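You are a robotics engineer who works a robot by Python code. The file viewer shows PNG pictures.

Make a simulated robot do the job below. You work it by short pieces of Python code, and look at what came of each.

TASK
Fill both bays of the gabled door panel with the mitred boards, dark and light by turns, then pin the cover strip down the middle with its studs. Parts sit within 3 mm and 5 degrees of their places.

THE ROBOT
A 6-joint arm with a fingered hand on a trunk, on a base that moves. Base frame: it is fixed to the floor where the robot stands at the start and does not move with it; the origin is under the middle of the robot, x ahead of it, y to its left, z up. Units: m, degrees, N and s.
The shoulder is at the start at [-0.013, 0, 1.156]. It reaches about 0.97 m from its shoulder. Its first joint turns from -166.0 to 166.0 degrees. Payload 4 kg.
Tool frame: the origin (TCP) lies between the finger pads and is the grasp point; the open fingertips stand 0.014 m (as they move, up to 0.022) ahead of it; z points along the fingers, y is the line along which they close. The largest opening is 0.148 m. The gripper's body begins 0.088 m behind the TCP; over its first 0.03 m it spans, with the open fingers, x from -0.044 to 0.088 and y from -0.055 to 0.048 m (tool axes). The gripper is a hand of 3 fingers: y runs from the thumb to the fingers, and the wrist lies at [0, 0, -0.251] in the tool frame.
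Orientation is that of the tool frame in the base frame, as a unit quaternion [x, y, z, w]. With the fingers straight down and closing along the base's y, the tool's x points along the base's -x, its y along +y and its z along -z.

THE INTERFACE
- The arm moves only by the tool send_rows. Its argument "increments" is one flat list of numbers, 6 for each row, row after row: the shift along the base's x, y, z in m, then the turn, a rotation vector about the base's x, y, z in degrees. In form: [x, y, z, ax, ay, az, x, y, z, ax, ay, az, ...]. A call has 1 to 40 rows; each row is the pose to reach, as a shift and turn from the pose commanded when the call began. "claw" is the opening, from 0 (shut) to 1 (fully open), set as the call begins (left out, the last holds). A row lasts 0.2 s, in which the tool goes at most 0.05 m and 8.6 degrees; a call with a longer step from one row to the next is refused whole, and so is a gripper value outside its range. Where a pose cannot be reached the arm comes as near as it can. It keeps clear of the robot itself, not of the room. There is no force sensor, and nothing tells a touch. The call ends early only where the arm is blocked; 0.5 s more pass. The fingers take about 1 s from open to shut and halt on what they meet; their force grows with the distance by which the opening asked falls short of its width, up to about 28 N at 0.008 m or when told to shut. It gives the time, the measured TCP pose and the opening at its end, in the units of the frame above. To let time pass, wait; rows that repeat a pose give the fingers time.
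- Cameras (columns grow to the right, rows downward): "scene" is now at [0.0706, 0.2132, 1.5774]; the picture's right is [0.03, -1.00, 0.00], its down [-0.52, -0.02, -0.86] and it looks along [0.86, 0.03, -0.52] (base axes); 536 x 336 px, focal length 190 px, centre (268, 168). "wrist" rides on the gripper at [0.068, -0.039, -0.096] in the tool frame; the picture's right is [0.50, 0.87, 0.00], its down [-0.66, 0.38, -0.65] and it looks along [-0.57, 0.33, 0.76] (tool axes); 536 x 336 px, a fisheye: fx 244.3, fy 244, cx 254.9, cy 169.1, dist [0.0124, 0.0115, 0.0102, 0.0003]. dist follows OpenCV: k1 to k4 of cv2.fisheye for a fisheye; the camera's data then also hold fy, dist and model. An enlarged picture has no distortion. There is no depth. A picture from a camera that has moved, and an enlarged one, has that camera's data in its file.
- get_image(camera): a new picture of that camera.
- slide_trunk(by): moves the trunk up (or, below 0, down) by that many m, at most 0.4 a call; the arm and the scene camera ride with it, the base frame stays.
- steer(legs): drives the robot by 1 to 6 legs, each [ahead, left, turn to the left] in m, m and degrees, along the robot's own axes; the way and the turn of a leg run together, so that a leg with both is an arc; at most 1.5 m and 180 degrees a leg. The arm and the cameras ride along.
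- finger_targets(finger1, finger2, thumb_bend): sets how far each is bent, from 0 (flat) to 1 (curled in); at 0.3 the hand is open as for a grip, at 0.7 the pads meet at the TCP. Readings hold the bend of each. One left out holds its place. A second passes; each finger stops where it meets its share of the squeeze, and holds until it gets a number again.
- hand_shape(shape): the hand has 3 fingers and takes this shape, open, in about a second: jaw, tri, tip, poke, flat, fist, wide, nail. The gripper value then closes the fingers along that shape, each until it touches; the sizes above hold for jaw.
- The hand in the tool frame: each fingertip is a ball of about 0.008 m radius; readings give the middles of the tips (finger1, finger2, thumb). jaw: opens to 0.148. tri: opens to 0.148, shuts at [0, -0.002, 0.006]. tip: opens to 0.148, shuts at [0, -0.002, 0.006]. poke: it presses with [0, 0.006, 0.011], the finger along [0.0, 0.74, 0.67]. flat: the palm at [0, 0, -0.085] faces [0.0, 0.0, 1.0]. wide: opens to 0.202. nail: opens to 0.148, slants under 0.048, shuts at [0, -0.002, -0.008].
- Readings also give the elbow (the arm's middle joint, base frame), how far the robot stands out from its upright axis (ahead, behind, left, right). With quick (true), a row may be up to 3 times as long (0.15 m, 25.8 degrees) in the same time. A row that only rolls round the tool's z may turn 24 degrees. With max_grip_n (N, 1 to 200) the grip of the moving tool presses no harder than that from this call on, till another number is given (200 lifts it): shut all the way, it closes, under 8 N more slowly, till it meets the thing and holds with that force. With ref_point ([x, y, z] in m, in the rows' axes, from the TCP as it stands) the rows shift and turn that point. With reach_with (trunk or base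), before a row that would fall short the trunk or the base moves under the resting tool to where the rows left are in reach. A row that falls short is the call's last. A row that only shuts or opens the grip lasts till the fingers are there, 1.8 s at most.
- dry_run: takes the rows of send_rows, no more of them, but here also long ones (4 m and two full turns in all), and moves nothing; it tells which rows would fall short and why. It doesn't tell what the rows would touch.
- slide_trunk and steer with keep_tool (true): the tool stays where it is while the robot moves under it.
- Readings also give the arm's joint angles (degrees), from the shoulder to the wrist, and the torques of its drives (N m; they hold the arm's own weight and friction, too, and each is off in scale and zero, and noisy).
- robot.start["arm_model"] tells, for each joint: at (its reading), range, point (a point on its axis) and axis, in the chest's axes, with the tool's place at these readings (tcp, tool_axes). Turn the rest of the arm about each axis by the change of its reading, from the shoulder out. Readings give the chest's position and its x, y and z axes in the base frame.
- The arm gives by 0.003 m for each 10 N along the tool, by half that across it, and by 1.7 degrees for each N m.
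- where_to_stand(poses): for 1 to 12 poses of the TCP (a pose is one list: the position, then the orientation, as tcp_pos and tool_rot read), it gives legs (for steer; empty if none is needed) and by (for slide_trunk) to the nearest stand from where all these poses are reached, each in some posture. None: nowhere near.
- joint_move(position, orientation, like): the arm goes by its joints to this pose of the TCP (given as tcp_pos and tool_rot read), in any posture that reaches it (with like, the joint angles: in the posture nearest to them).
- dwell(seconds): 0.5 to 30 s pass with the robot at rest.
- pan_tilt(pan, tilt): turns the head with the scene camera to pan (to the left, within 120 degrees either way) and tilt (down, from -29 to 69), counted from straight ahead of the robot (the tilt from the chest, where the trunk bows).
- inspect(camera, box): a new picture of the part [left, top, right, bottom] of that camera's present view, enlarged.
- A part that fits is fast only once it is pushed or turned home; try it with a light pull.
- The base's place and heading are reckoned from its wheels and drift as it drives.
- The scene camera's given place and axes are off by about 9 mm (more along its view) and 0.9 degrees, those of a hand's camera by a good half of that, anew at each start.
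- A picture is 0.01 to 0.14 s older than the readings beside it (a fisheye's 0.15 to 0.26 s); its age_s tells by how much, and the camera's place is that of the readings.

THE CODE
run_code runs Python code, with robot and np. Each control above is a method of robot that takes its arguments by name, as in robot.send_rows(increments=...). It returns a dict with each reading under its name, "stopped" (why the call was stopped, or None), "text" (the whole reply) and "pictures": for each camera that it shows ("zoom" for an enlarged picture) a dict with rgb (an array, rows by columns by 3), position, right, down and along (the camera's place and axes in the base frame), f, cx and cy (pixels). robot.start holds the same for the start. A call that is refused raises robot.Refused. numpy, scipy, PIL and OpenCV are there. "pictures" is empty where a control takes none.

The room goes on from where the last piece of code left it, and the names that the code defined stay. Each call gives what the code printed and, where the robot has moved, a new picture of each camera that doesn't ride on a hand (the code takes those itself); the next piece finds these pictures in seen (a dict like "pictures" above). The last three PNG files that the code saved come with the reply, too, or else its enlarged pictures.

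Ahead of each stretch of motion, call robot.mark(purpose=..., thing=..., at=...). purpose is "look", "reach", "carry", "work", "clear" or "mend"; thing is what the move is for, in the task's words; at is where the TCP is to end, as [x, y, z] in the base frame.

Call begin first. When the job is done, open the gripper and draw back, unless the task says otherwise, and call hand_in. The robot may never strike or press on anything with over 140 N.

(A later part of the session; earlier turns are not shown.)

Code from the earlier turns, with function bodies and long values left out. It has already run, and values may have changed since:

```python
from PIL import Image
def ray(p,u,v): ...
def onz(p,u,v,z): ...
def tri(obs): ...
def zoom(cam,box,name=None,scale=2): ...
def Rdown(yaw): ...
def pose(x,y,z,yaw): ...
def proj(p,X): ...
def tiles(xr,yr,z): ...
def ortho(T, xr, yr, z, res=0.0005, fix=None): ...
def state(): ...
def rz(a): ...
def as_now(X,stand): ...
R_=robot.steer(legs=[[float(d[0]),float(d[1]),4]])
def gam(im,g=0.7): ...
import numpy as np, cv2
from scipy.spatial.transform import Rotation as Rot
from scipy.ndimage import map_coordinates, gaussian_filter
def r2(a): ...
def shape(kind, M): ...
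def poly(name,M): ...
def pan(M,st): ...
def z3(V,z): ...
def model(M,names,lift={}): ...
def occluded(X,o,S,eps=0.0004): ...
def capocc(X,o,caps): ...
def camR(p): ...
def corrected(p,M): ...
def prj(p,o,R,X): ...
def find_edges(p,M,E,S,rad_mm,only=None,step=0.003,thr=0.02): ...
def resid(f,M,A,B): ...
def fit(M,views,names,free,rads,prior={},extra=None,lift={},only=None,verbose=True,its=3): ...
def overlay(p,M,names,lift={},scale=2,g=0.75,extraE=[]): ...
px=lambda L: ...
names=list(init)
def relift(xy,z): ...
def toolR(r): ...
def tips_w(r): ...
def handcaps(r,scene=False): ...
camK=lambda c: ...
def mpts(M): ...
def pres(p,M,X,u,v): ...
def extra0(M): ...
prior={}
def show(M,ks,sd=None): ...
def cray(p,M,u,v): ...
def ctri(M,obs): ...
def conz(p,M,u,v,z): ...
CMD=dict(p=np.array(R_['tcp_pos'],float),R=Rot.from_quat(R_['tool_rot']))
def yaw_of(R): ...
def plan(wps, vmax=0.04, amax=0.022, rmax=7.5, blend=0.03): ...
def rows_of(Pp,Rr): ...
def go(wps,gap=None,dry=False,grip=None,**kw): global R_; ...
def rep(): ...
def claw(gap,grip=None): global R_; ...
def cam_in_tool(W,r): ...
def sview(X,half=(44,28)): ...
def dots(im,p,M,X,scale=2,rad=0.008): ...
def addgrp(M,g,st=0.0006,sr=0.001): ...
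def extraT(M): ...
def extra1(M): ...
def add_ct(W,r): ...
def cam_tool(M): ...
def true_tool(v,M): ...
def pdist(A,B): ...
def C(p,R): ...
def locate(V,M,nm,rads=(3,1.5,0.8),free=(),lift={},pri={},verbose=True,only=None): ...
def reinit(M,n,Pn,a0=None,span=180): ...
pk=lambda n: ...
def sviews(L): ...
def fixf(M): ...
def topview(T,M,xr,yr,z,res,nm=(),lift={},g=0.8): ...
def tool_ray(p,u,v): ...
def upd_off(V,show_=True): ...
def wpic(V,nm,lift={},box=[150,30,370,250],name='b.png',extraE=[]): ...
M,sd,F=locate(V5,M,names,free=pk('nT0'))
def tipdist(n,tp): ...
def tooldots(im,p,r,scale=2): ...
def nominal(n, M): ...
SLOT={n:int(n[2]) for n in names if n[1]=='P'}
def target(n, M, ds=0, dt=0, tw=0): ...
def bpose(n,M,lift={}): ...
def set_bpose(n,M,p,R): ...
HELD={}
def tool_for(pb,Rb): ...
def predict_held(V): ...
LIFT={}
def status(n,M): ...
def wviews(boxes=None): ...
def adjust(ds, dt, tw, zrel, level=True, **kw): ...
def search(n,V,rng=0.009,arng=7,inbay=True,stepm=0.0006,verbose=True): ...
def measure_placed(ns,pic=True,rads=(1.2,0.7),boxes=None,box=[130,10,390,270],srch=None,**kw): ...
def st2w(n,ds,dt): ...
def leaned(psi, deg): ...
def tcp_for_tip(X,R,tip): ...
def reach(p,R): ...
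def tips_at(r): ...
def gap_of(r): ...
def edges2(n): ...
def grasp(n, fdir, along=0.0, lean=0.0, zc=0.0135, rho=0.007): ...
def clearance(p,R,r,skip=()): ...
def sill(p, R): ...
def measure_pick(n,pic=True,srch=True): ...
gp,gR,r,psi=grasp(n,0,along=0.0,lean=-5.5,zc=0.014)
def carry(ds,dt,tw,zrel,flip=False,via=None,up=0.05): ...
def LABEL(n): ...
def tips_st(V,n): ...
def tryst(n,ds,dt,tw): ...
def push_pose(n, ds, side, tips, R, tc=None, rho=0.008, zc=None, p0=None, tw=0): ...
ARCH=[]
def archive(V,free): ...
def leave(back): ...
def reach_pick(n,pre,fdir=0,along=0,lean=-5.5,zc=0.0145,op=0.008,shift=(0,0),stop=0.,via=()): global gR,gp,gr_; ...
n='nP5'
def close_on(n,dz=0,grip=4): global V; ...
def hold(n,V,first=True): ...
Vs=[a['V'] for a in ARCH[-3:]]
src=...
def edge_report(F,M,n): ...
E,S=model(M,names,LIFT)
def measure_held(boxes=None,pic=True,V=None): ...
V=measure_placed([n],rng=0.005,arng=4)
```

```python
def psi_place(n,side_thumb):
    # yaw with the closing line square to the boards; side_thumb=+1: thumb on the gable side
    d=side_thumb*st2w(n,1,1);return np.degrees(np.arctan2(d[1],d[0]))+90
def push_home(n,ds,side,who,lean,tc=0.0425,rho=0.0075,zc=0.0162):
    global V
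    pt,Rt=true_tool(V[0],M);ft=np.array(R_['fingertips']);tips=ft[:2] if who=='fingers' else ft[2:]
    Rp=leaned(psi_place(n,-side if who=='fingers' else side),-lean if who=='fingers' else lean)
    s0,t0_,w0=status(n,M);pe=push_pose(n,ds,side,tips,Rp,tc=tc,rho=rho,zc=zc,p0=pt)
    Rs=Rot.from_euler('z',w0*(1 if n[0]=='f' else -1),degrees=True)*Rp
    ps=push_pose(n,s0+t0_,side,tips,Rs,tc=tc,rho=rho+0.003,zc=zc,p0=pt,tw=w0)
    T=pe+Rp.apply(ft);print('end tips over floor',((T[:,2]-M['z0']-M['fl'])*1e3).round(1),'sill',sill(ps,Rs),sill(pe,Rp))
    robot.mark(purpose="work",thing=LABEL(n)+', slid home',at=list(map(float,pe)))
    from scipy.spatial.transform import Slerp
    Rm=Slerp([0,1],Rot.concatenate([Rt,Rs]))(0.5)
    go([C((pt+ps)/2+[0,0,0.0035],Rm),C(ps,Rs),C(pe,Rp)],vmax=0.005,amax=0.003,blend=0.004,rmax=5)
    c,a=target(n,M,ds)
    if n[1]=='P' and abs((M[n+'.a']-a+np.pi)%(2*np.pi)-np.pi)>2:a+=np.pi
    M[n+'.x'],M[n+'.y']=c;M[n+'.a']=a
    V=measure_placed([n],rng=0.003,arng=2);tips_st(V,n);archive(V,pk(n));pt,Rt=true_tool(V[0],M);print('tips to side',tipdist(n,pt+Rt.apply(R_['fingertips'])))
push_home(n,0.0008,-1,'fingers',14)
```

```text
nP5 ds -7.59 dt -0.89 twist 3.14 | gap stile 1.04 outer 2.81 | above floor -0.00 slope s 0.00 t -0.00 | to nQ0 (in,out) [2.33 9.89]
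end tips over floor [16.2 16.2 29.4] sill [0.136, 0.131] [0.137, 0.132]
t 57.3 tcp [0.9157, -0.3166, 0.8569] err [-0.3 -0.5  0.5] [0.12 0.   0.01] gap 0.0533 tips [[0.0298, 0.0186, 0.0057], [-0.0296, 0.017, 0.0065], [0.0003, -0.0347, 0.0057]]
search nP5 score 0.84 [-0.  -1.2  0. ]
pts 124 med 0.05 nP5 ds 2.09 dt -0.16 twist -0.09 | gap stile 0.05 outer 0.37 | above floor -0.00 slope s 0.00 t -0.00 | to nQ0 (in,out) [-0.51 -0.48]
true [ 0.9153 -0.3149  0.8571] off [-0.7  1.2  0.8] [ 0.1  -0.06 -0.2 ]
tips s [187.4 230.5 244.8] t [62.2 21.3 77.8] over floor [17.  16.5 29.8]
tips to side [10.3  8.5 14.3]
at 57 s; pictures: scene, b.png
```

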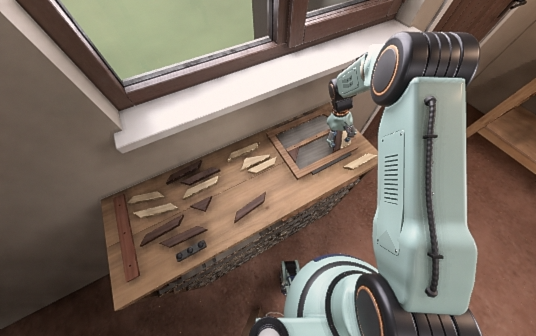

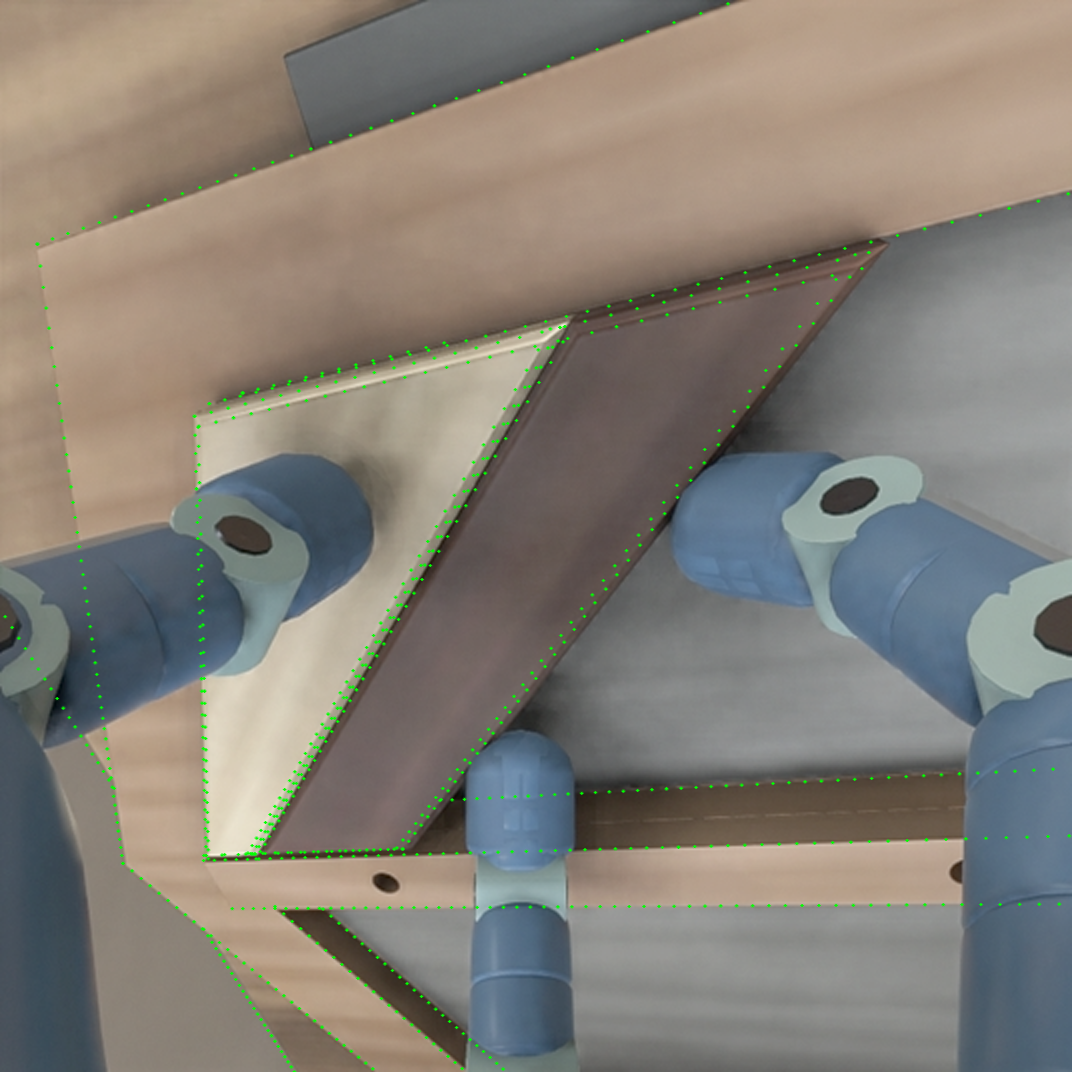

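```python
from scipy.spatial import cKDTree
def profiles(n,V,Rmm,keys):
    E,S=model(M,names,LIFT);mine=[i for i,e in enumerate(E) if e[2].startswith(n+':')]
    AA=np.array([e[0] for e in E]);BB=np.array([e[1] for e in E]);LL=np.linalg.norm(BB-AA,axis=1)
    dE=[]
    for k in keys:
        N=dict(M);N[k]=N.get(k,0)+1e-5;E1,_=model(N,names,LIFT);dE.append((np.array([e[0] for e in E1]),np.array([e[1] for e in E1])))
    cnt=np.clip((LL/0.0003).astype(int),2,1100);cnt[mine]=0;near=np.linalg.norm((AA+BB)[:,:2]/2-[M[n+'.x'],M[n+'.y']],axis=1)-LL/2<0.1;cnt[~near]=0
    ii=np.repeat(np.arange(len(E)),cnt);uu=np.concatenate([np.linspace(0,1,c) for c in cnt]);Y=AA[ii]+(BB-AA)[ii]*uu[:,None]
    o,_=corrected(V[0],M);Y=Y[~occluded(Y,o,S,eps=0.0001)]
    offs=np.arange(-Rmm,Rmm+1e-6,0.1);PR=[];JJ=[]
    for p in V:
        o,R=corrected(p,M);h,w=p['rgb'].shape[:2]
        if '_l' not in p: p['_l']=[gaussian_filter(np.log(p['rgb'][...,c].astype(float)+20),0.7) for c in range(3)]
        yv=prj(p,o,R,Y[(Y-o)@R[:,2]>0.02]);tree=cKDTree(yv) if len(yv) else None
        for i in mine:
            tag=E[i][2].split(':')[1];A,B=AA[i],BB[i];L=LL[i]
            if L<0.008: continue
            u=np.linspace(0.003/L,1-0.003/L,int(L/0.002));X=A+(B-A)*u[:,None];d=(B-A)/L;uv=prj(p,o,R,X)
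            ok=(uv[:,0]>15)&(uv[:,0]<w-15)&(uv[:,1]>15)&(uv[:,1]<h-15)&((X-o)@R[:,2]>0.02)
            if not ok.any(): continue
            ok&=~occluded(X,o,S)
            if p.get('caps'):ok&=~capocc(X,o,[(a,b,r*0.9) for a,b,r in p['caps']])
            if tag[0]=='t' and n!='strip': ok&=-(X-o)@np.array([d[1],-d[0],1.])>0
            if not ok.any(): continue
            X,uv,u=X[ok],uv[ok],u[ok];tg=prj(p,o,R,X+d*1e-3)-uv;tg/=np.linalg.norm(tg,axis=1)[:,None];nn=np.c_[-tg[:,1],tg[:,0]]
            sc=p['f']/((X-o)@R[:,2])/1000
            J=np.array([((prj(p,o,R,a[i]+(b[i]-a[i])*u[:,None])-uv)*nn).sum(1)/sc/1e-5 for a,b in dE]).T
            Pp=uv[:,None,:]+nn[:,None,:]*(offs[None,:]*sc[:,None])[...,None];G=0;cols=[]
            for c in range(3):
                pr=sum(map_coordinates(p['_l'][c],[Pp[...,1]+a*tg[:,None,1]-.5,Pp[...,0]+a*tg[:,None,0]-.5],order=1,mode='nearest') for a in(-3,-1,1,3))/4
                G=G+np.gradient(pr,0.1,axis=1)**2/3;cols.append(pr)
            G=np.sqrt(np.sqrt(G));G[cols[2]>cols[0]+0.1]=0
            if tree is not None:
                dd=tree.query(Pp.reshape(-1,2))[0].reshape(G.shape)/sc[:,None];G=np.where(dd<0.4,np.minimum(G,0.5),G)
            PR.append(G);JJ.append(J)
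    return np.vstack(PR),np.vstack(JJ),offs
def search(n,V,rng=0.004,arng=3,inbay=True,verbose=True,**kw):
    for it,(rg,ar,k1,k2) in enumerate(((rng,arng,int(rng/0.0003),int(arng/0.3)),(0.0005,0.45,5,6))):
        Rmm=rg*1414+np.radians(ar)*85+0.3;PR,J,offs=profiles(n,V,Rmm,pk(n))
        d=np.linspace(-rg,rg,2*k1+1);DX,DY=[x.ravel() for x in np.meshgrid(d,d,indexing='ij')];best=[];P0_=poly(n,M)-[M[n+'.x'],M[n+'.y']];ar_=np.arange(len(PR))
        for a in np.radians(np.linspace(-ar,ar,2*k2+1)):
            ok=np.ones(len(DX),bool)
            if inbay:
                sg=1 if n[0]=='f' else -1;Q=((P0_@r2(a).T+[M[n+'.x']-M['px'],M[n+'.y']-M['py']])[None]+np.c_[DX,DY][:,None])@r2(M['pa']);t=Q[...,1]*sg-M['a']
                ok=(t.min(1)>-0.0004)&(t.max(1)<M['W']+0.0004)&(Q[...,0].min(1)>-0.0004)
            if not ok.any(): continue
            I=np.clip(np.rint((np.c_[DX[ok],DY[ok],np.full(ok.sum(),a)]@J.T-offs[0])/0.1).astype(int),0,len(offs)-1)
            sc=PR[ar_[None],I].mean(1);k=sc.argmax();best.append((sc[k],a,DX[ok][k],DY[ok][k]))
        s,a,dx,dy=max(best);M[n+'.x']+=dx;M[n+'.y']+=dy;M[n+'.a']+=a
        if verbose and it==0:print('search',n,'score',round(float(s),2),'bg',round(float(np.median(PR)),2),np.round([dx*1e3,dy*1e3,np.degrees(a)],1))
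def measure_placed(ns,pic=True,boxes=None,box=[130,10,390,270],V=None,**kw):
    if V is None: V=wviews(boxes);add_ct(V[0],R_)
    addgrp(M,V[0]['grp'],0.0008,0.0012)
    for n in ns: LIFT[n]='bay';M[n+'.z']=0;M[n+'.gx']=0;M[n+'.gy']=0
    M.update(locate(V,M,names,rads=(3,1.5,0.7),lift=LIFT,only=lambda t:t.split(':')[0] not in LIFT,verbose=False)[0])
    for n in ns: search(n,V,**kw)
    for n in ns: status(n,M)
    upd_off(V)
    if pic: wpic(V,names,LIFT,box=box)
    return V
V=measure_placed([n,'nQ0'],V=V,rng=0.003,arng=1.5);ARCH[-1]['M']=dict(M)
```

```text
search nP5 score 0.7 bg 0.16 [0.  1.8 0. ]
search nQ0 score 0.71 bg 0.16 [-0.3  0.6  0. ]
nP5 ds 0.19 dt -0.19 twist -0.17 | gap stile -0.07 outer 0.32 | above floor -0.00 slope s 0.00 t -0.00 | to nQ0 (in,out) [0.45 0.65]
nQ0 ds -0.45 dt -0.04 twist -0.26 | gap stile 0.01 outer 0.15 gable [0.41 1.58] | above floor -0.00 slope s 0.00 t -0.00 | to nP5 (in,out) [0.45 0.65]
true [ 0.9153 -0.3149  0.8571] off [-0.6  1.2  0.8] [ 0.08 -0.07 -0.18]
at 57 s; pictures: b.png
```

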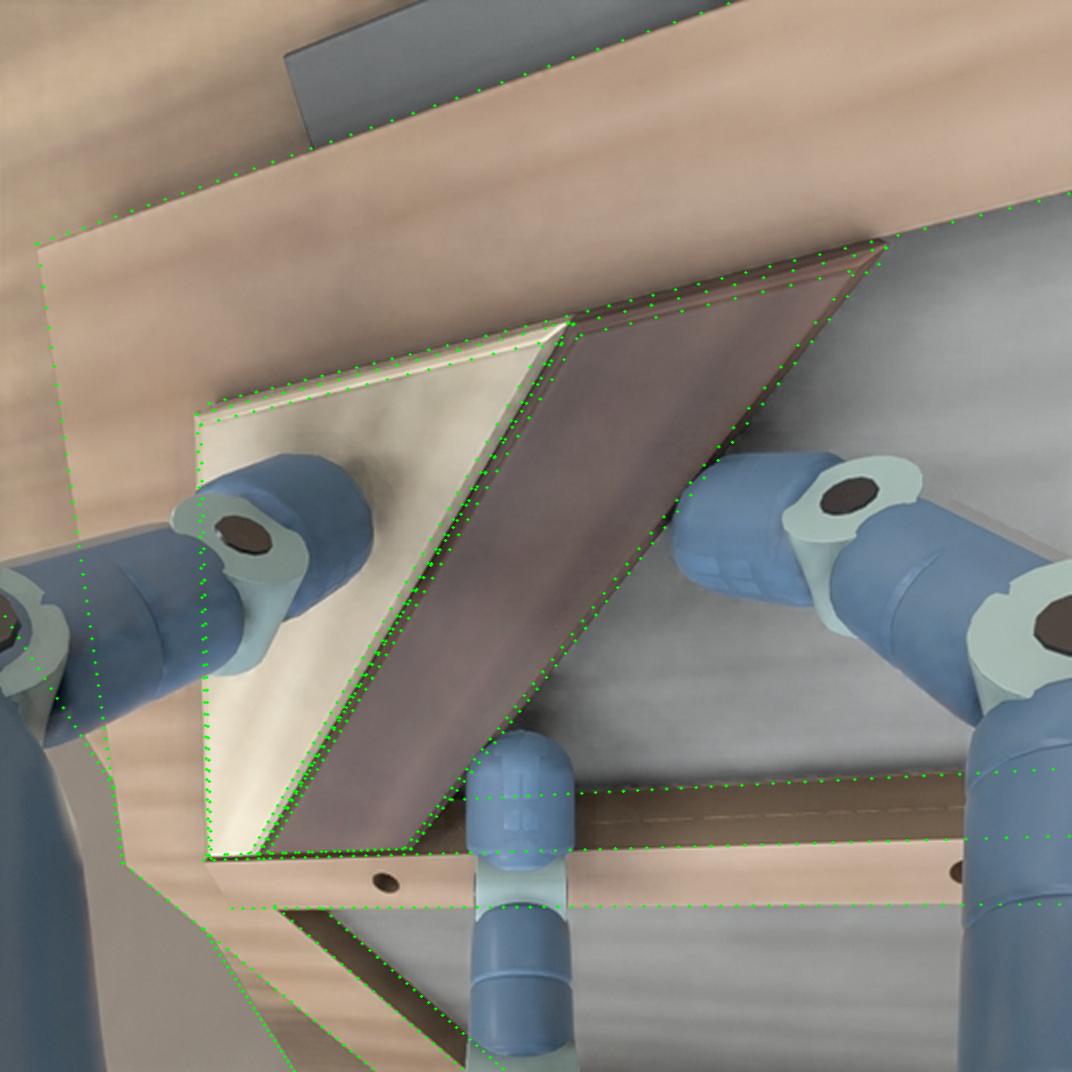

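```python
SLOT['nP2']=4;SLOT['nP4']=2
def close_on(n,dz=0,grip=5,sq=0.0017):
    global V
    g_=gap_of(gr_-sq)
    if dz: go([(CMD['p']+[0,0,dz],CMD['R'])],gap=g_,grip=grip,vmax=0.001,amax=0.0005)
    else: claw(g_,grip=grip)
    V,k,td=measure_pick(n,pic=False);archive(V,pk(n))
    assert k>60 and td.max()<9.
    hold(n,V)
n='nP2'
reach_pick(n,leave(st2w('n',-1,-1)/2**.5),fdir=-12,zc=0.0145,via=[(np.array([0.93,0.1,0.91]),leaned(-75,-8))])
V,k,td=measure_pick(n);archive(V,pk(n))
```

```text
[0.982  0.4594 0.8399] 0.0276 -102.3 ([('nP2', [11.0, 11.0, 15.0])], array([12.1, 12.1, 17.3])) sill [0.078, 0.076]
t 63.3 tcp [0.9819, 0.4593, 0.8402] err [0.1 0.6 1.6] [-0.07  0.21  0.17] gap 0.0557 tips [[0.0315, 0.0183, 0.0057], [-0.031, 0.018, 0.0059], [-0.0003, -0.0354, 0.0071]]
nP2 pts 255 med 0.03 moved [-0.    0.08  0.09]
true [0.9849 0.4612 0.8402] off [3.1 2.4 1.6] [-0.13  0.08  0.15]
tip heights [12.4 12.4 16.3] to side [13.9 13.7 12.5]
at 63 s; pictures: scene, b.png
```

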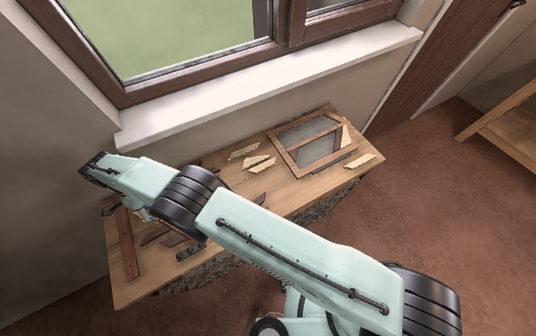

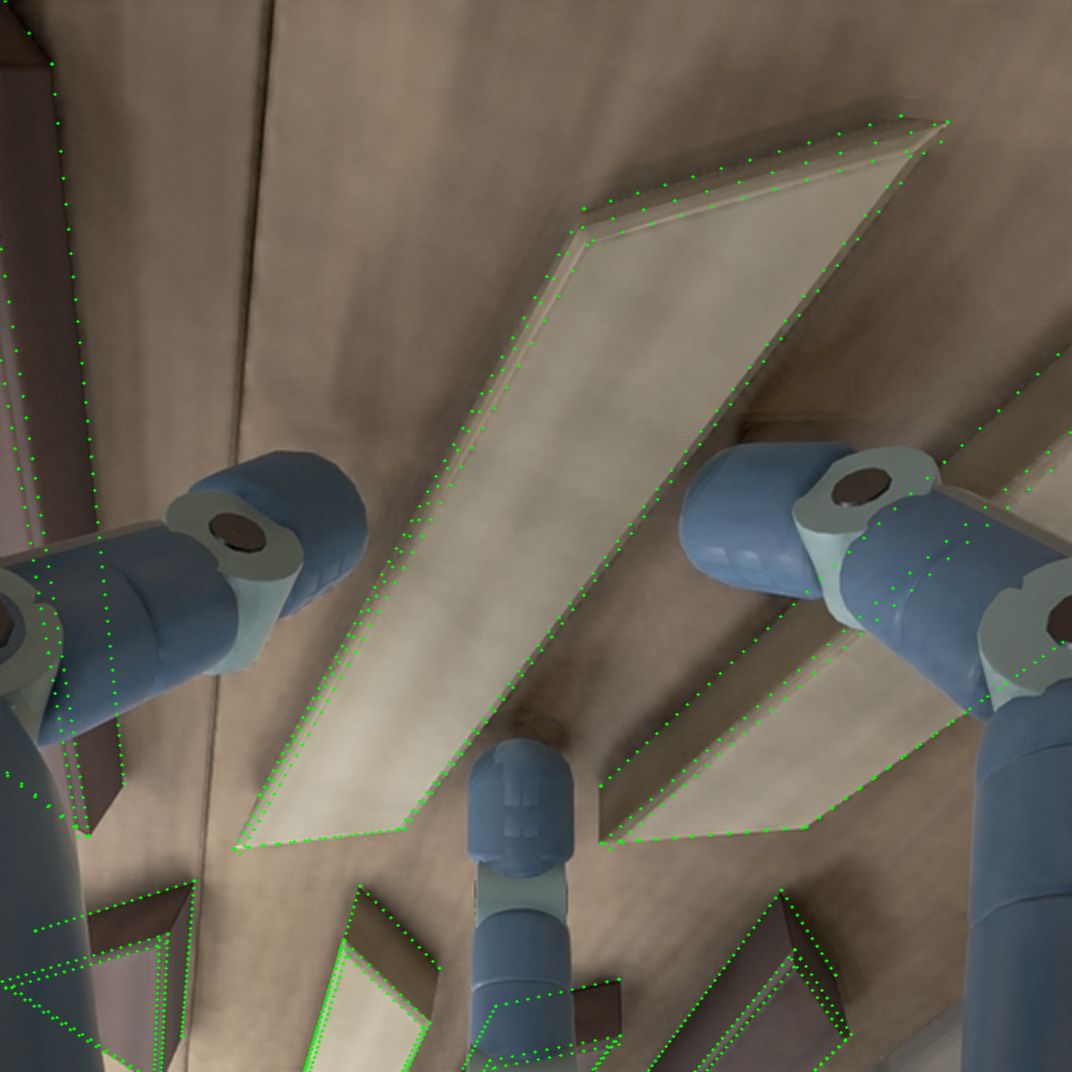

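```python
def off_at(p): return np.array([0.0008+0.0042*p[1],0.0012+0.0012*p[1],0.0012])
def C0(p,R): return (np.array(p)-off_at(p),R)
def close_on(n,grip=5,sq=0.0017,zc=0.0142):
    global V
    pt,Rt=true_tool(V[0],M);d=gp-pt;tp=pt+Rt.apply(R_['fingertips']);d[2]=M['z0']+zc-(tp[:2,2].mean()+tp[2,2])/2
    ax=Rt.apply([1,0,0]);d-=ax*(ax@d)*(1 if n[1]!='T' else 0);print('centre by',(d*1e3).round(1))
    g_=gap_of(gr_-sq)
    if np.linalg.norm(d)>0.0013: go([(CMD['p']+d,CMD['R'])],gap=g_,grip=grip,vmax=0.006,amax=0.012)
    else: claw(g_,grip=grip)
    V,k,td=measure_pick(n,pic=False);archive(V,pk(n))
    assert k>60 and td.max()<9.
    hold(n,V)
def carry(ds,dt,tw,zrel,flip=False,via=None,up=0.05):
    n=HELD['n'];pt,Rt=true_tool(V[0],M);c,a=target(n,M,ds,dt,tw)
    if flip:a+=np.pi
    ph,Rh=tool_for(np.r_[c,M['z0']+M['fl']+zrel],Rot.from_euler('z',a));print('to',ph.round(4),round(yaw_of(Rh),1),'sill',sill(ph,Rh))
    w=[(CMD['p']+[0,0,up],CMD['R'])]+(via or [])+[C0(ph+[0,0.006,0.022],Rh),C0(ph,Rh)]
    robot.mark(purpose="carry",thing=LABEL(n),at=list(map(float,ph-[0,0,0.01])))
    go(w,vmax=0.042,amax=0.014,blend=0.022)
def reach_pick(n,pre,fdir=0,along=0,lean=-5.5,zc=0.0145,op=0.008,shift=(0,0),stop=0.,via=()):
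    global gp,gR,gr_
    gp,gR,gr_,psi=grasp(n,fdir,along=along,lean=lean,zc=zc);g2=gp+np.r_[shift,0];print(gp.round(4),round(gr_,4),round(psi,1),clearance(g2,gR,gr_+op),'sill',sill(g2,gR))
    robot.mark(purpose="reach",thing=LABEL(n),at=list(map(float,gp)))
    go(list(pre)+list(via)+[C0(g2+[0,0,0.05],gR),C0(g2+[0,0,stop],gR)],gap=gap_of(gr_+op),vmax=0.042,amax=0.014,blend=0.022)
close_on(n)
carry(-0.008,0,3,0.021,via=[(np.array([0.93,0.1,0.91]),leaned(-75,-5.5))])
V,st=measure_held();tips_st(V,n)
```

```text
centre by [-2.4  0.5 -0.1]
t 63.9 tcp [0.9799, 0.4594, 0.84] err [0.5 0.2 1.5] [0.   0.12 0.16] gap 0.0415 tips [[0.0262, 0.0153, 0.0059], [-0.0244, 0.014, 0.0057], [-0.0005, -0.0282, 0.0053]]
nP2 pts 213 med 0.04 moved [ 0.17  0.05 -0.  ]
true [0.9828 0.4612 0.8406] off [3.4 2.  2.1] [-0.02  0.    0.14]
tip heights [12.9 13.2 17.7] to side [8.8 7.5 7.3]
in hand [-1.7 -5.7 20.9] [  3.88   3.9  -44.92]
to [ 0.9245 -0.274   0.8714] -46.9 sill [0.149, 0.147]
t 68.8 tcp [0.9253, -0.2742, 0.871] err [0.5 0.7 0.8] [ 0.07 -0.15  0.13] gap 0.0365 tips [[0.0222, 0.0129, 0.005], [-0.0222, 0.0132, 0.0059], [0.0001, -0.0261, 0.0054]]
{'c2': (4, 0.52), 't1': (13, 0.05), 't3': (3, -0.02)}
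true [ 0.9243 -0.2746  0.8717] off [-0.5  0.3  1.4] [ 0.12 -0.26  0.04]
in hand [-1.6 -6.2 20.9] [  3.72   4.04 -45.  ]
nP2 ds -7.20 dt 0.54 twist 3.05 | gap stile 2.42 outer 1.33 | above floor 21.18 slope s -0.26 t -0.11 | to nP5 (in,out) [1.23 8.72]
tips s [155.3 188.1 197.7] t [48.8 18.9 62.9] over floor [35.3 34.4 38.5]
at 69 s; pictures: scene, b.png
```

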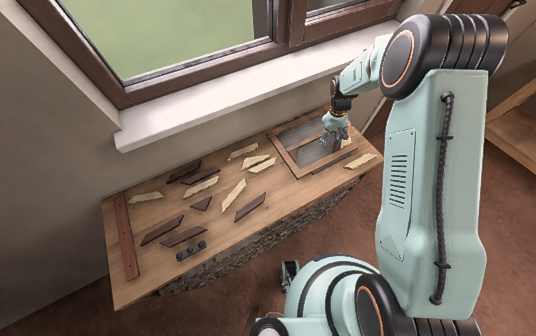

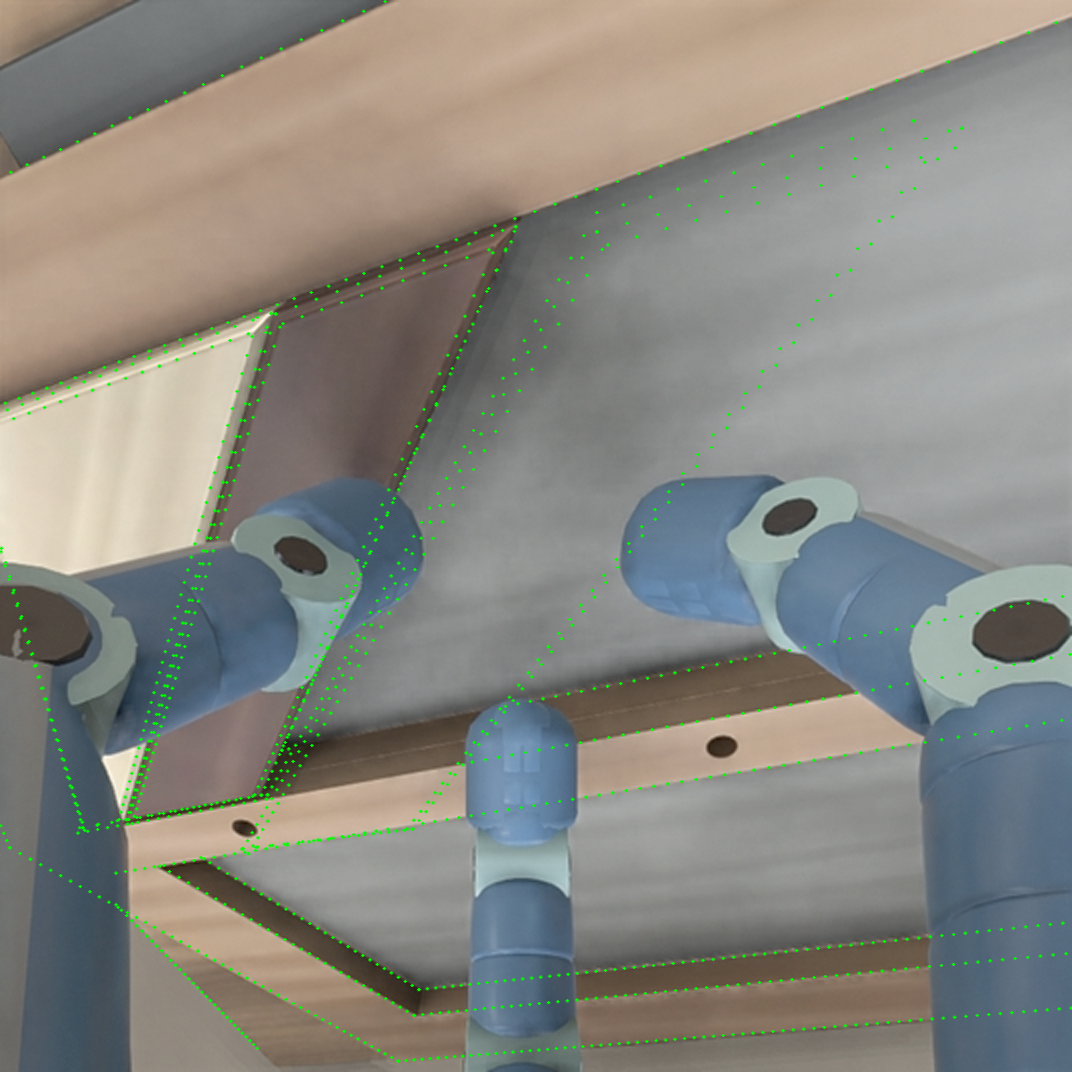

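```python
del ARCH[-1]
M[n+'.z']=M[n+'.gx']=M[n+'.gy']=0;M[n+'.x'],M[n+'.y']=0.9,0.18
Tn=sviews(tiles((0.74,1.13),(-0.1,0.62),0.835))
M,sd,F=locate(Tn,M,names,lift=LIFT,only=lambda t:not t.startswith(n))
Image.fromarray(topview(Tn,M,(0.72,1.15),(-0.12,0.65),M['z0']+M['tb'],0.0005,[m for m in names if m!=n])).save('o.png')
```

```text
c32 n 2850 med 0.101
{'c32.t0': (-0.15, 0.39), 'c32.t1': (-0.02, 0.44), 'c32.t2': (-0.21, 0.26), 'c32.r0': (-0.0, 0.03), 'c32.r1': (-0.02, 0.03), 'c32.r2': (-0.0, 0.01)}
at 69 s; pictures: o.png
```

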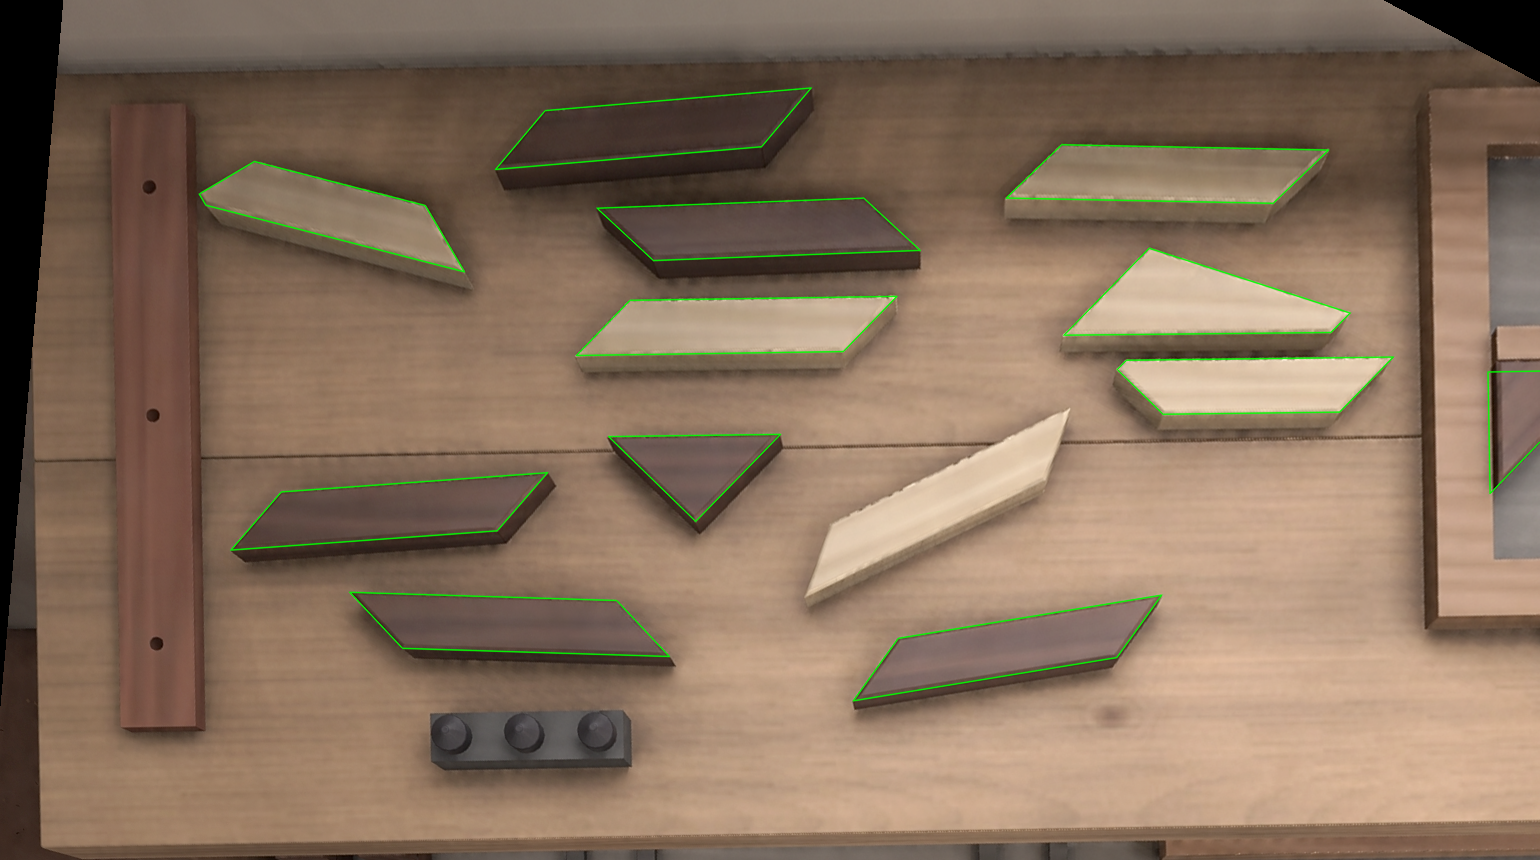

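```python
names=[m for m in names if m!='nP2']+['fP9'];SLOT['fP9']=4
_LABEL=LABEL
def LABEL(n): return 'light mitred board for the near bay, to be turned face up' if n=='fP9' else _LABEL(n)
n='fP9';M.update({n+'.x':0,n+'.y':0,n+'.a':np.radians(-20),n+'.z':0.0014})
Pn=np.array([[1.15-0.0005*r,0.65-0.0005*c] for c,r in[(806,597),(831,523),(1069,409),(1046,480)]]);reinit(M,n,Pn,span=30)
M,sd,F=locate(Tn,M,names,rads=(2,1),free=pk(n),lift=LIFT)
pre=[(CMD['p']+[0,0,0.035],CMD['R'])]
gp,gR,gr_,psi=grasp(n,25,lean=8,zc=0.014);print(gp.round(4),round(gr_,4),round(psi,1),clearance(gp,gR,gr_+0.008))
robot.mark(purpose="mend",thing=LABEL(n),at=list(map(float,gp)))
go(pre+[C0(gp+[0,0,0.055],gR),C0(gp,gR)],gap=gap_of(gr_+0.008),vmax=0.042,amax=0.014,blend=0.022)
V,k,td=measure_pick(n)
```

```text
fP9 0.6 -19.0 [0.8989 0.181 ]
c32 n 3016 med 0.103
{'c32.t0': (-0.14, 0.39), 'c32.t1': (-0.01, 0.44), 'c32.t2': (-0.2, 0.26), 'c32.r0': (-0.0, 0.03), 'c32.r1': (-0.02, 0.03), 'c32.r2': (-0.0, 0.01), 'fP9.x': (898.82, 0.29), 'fP9.y': (180.95, 0.43), 'fP9.a': (-19.09, 0.2)}
[0.9043 0.1836 0.841 ] 0.0277 -64.1 ([('fP9', [11.0, 11.0, 14.9])], array([17.5, 17.5, 10. ]))
t 72.3 tcp [0.9016, 0.1834, 0.8412] err [-1.1  1.2  1.4] [ 0.08 -0.06  0.16] gap 0.0564 tips [[0.0311, 0.0177, 0.0059], [-0.0308, 0.0175, 0.0062], [-0.0002, -0.0362, 0.006]]
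fP9 pts 301 med 0.06 moved [ 0.18 -0.47  0.03]
true [0.9028 0.1839 0.8406] off [0.2 1.7 0.8] [ 0.18 -0.07  0.16]
tip heights [17.  16.5  9.2] to side [ 9.6  9.6 16.4]
at 72 s; pictures: scene, b.png
```

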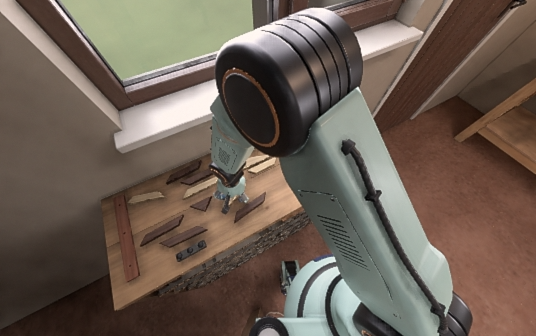

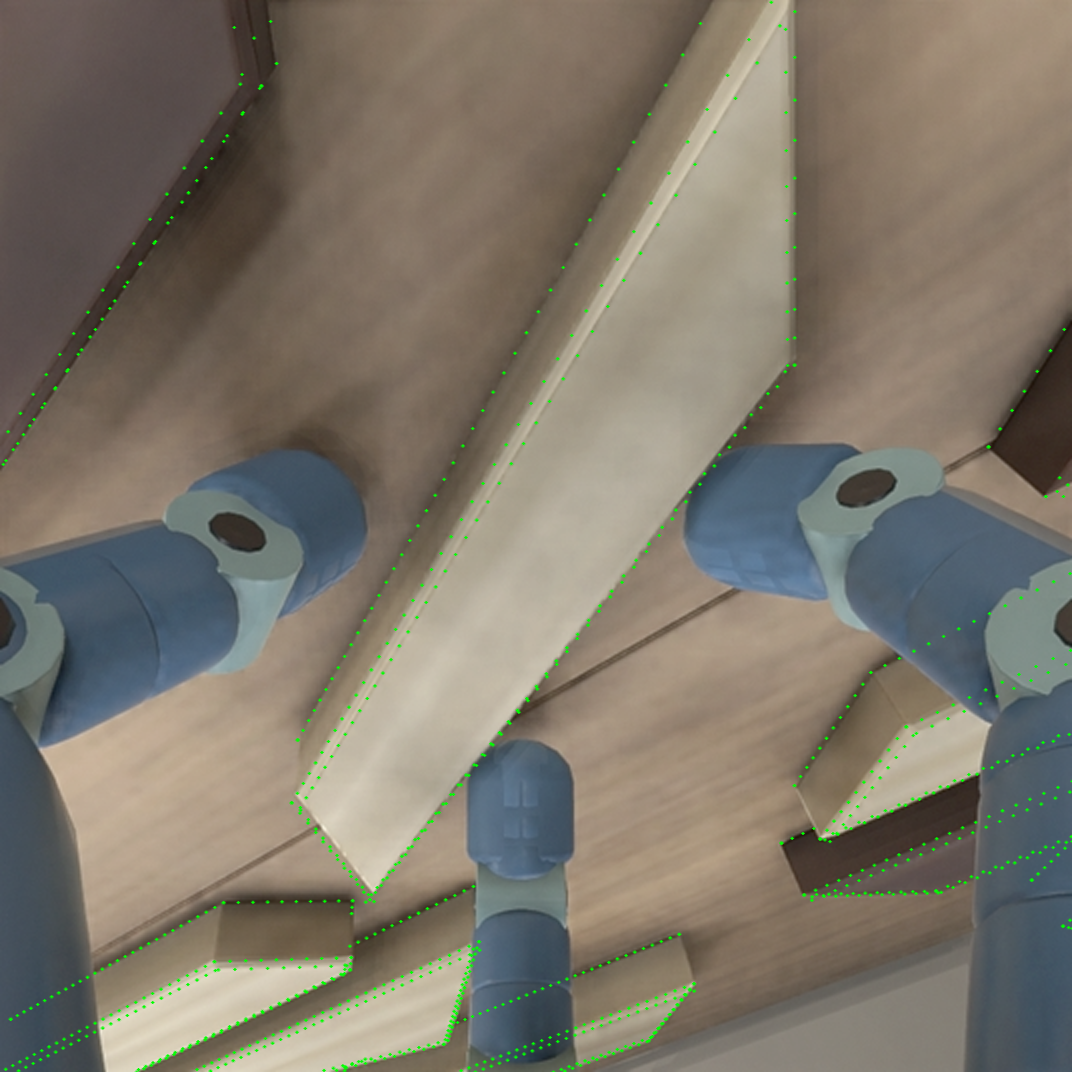

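```python
M[n+'.z']=0;search(n,V,rng=0.0015,arng=0.9,inbay=False)
Za=zoom('wrist',[235,20,315,100]);Za.update(cam='wrist',grp=V[0]['grp'])
Image.fromarray(np.hstack([gam(Za['rgb']),overlay(Za,M,names,LIFT,scale=1)])).resize((1608,804),Image.BICUBIC).save('a.png')
```

```text
search fP9 score 0.65 bg 0.21 [ 0.3  0.3 -0. ]
at 72 s; pictures: a.png
```

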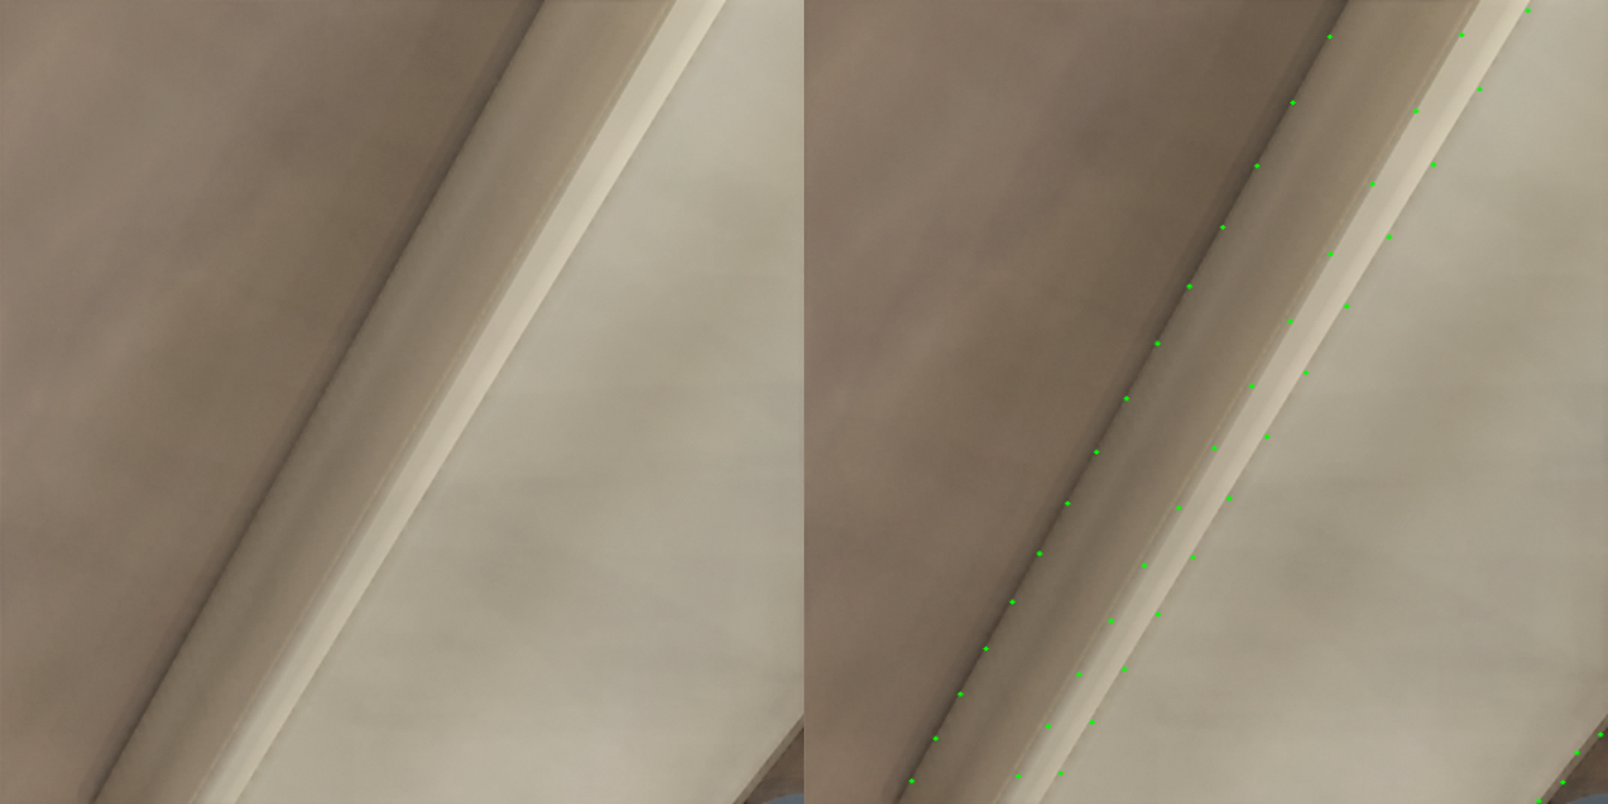

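```python
src=src.replace("E.append((B[i],B[j],n+':b%d'%i))\n            e=","E.append((B[i]+up*0.0011,B[j]+up*0.0011,n+':b%d'%i))\n            e=");open('lib.py','w').write(src);exec(src.split('def overlay')[0])
pt,Rt=true_tool(V[0],M)
gp,gR,gr_,psi=grasp(n,25,lean=6.8,zc=0.0135)
pc,Rc_=C(gp,gR);print((pc-CMD['p'])*1e3)
go([(pc,Rc_)],gap=gap_of(gr_-0.006),grip=7,vmax=0.006,amax=0.012)
V,k,td=measure_pick(n,pic=False);hold(n,V)
```

```text
[ 1.90849505 -0.22716904 -0.19571021]
t 73.0 tcp [0.9034, 0.1838, 0.8401] err [-1.2  1.9  0.5] [-0.16  0.09 -0.18] gap 0.0374 tips [[0.0231, 0.0143, 0.0062], [-0.0241, 0.0138, 0.0056], [-0.0005, -0.028, 0.0061]]
fP9 pts 269 med 0.18 moved [ 0.42  0.6  -0.9 ]
true [0.9047 0.1836 0.8404] off [0.1 1.7 0.8] [ 0.14  0.01 -0.21]
tip heights [15.6 16.1 10.7] to side [6.6 6.4 8. ]
in hand [ 0.3 -7.8 19.3] [-4.81  4.7  44.27]
at 73 s; pictures: scene, 512_zoom.png, 513_zoom.png, 514_zoom.png
```

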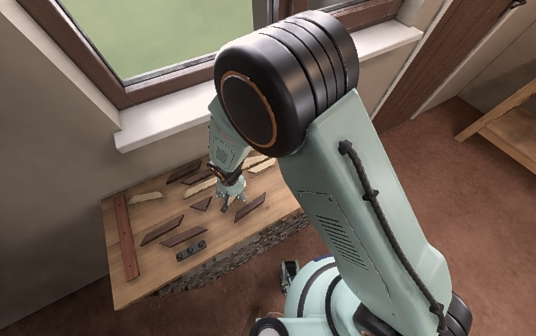

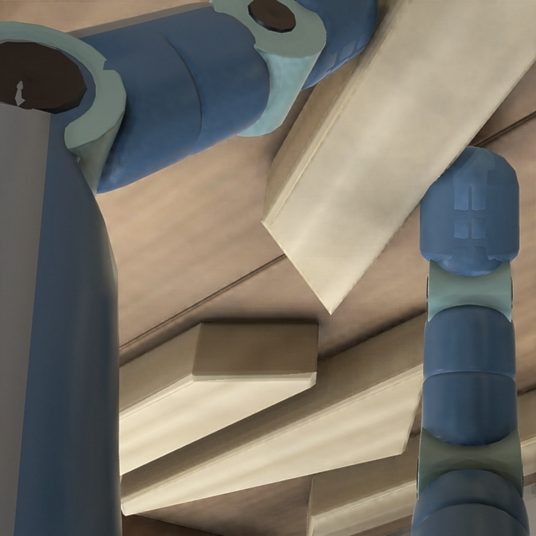

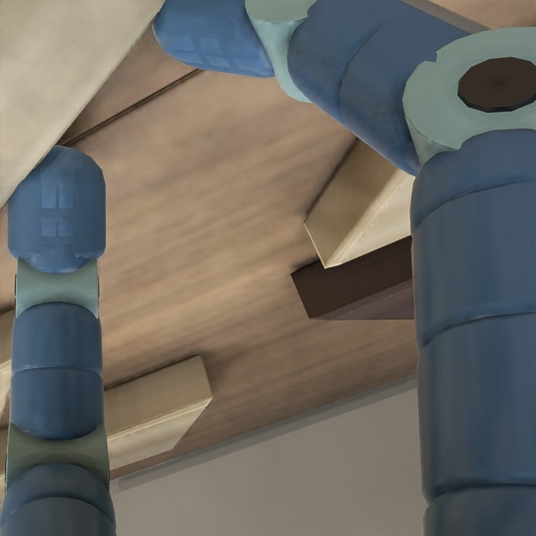

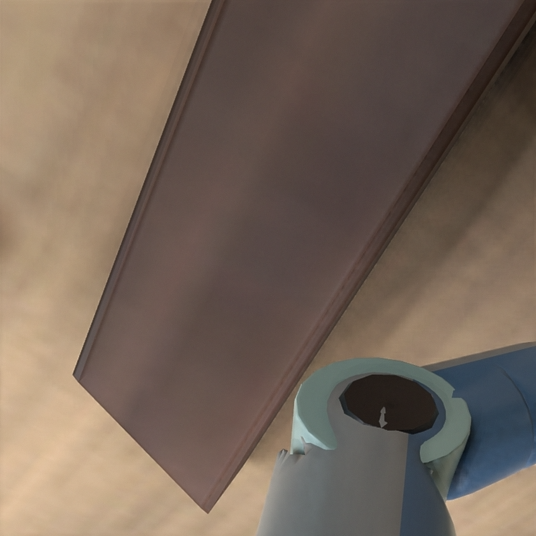

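```python
pt,Rt=true_tool(V[0],M);pb,Rb=bpose(n,M)
Rb0=Rot.from_euler('z',45,degrees=True);TH=31
Rb1=Rot.from_euler('x',-TH,degrees=True)*Rb0;hw=M['p']/2**.5/2
piv=np.array([0.85,-0.014,M['z0']]);pb1=piv-Rot.from_euler('x',-TH,degrees=True).apply([0,hw-0.0013,0])
ph,Rh=tool_for(pb1+[0,0,0.005],Rb1);print(ph,((ph+Rh.apply(R_['fingertips']))[:,2]-M['z0']-0.005)*1e3)
pm,Rm=tool_for(np.array([0.862,0.02,M['z0']+0.045]),Rot.from_euler('x',-12,degrees=True)*Rot.from_euler('z',35,degrees=True))
robot.mark(purpose="mend",thing=LABEL(n),at=list(map(float,ph)))
go([(CMD['p']+[0,0,0.042],CMD['R']),C0(pm,Rm),C0(ph+[0,0,0.012],Rh),C0(ph,Rh)],vmax=0.025,amax=0.008,blend=0.02)
rest=[m for m in names if m!=n]
def rollview(pic=True):
    global V
    V=wviews();add_ct(V[0],R_);M.update(locate(V,M,rest,lift=LIFT,verbose=False)[0]);pt,Rt=upd_off(V)
    print('tips',((pt+Rt.apply(R_['fingertips'])-[0,0,M['z0']])*1e3).round(1).tolist());return pt,Rt
def boxedges(pb,Rb,kind='f'):
    Vv=shape('P',M)*([1,1] if kind=='f' else [1,-1]);B=pb+Rb.apply(z3(Vv,0.0013));T=pb+Rb.apply(z3(Vv,0.0157))
    return [(Q[i],Q[(i+1)%4],'x') for Q in(B,T) for i in range(4)]
pt,Rt=rollview();ex=boxedges(pt+Rt.apply(HELD['p']),Rt*HELD['R'])
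Z=zoom('wrist',[130,0,390,270]);Z.update(cam='wrist',grp=V[0]['grp']);Image.fromarray(overlay(Z,M,rest,LIFT,extraE=ex)).save('b.png')
S=sview(piv+[0,0,0.02]);Image.fromarray(overlay(S,M,rest,LIFT,extraE=ex)).save('a.png')
```

```text
[ 0.850254   -0.0095202   0.84606069] [ 9.3112819   9.83587446 26.68380101]
t 76.5 tcp [0.8505, -0.0096, 0.8454] err [1.  1.1 0.5] [-0.07 -0.09 -0.14] gap 0.033 tips [[0.016, 0.0115, 0.0037], [-0.0169, 0.0124, 0.005], [0.0003, -0.0258, 0.0068]]
true [ 0.8487 -0.0107  0.8482] off [-0.8 -0.   3.3] [-0.02 -0.06 -0.13]
tips [[832.6, -1.9, 19.8], [865.5, -1.4, 18.1], [848.5, -37.0, 32.3]]
at 77 s; pictures: scene, b.png, a.png
```

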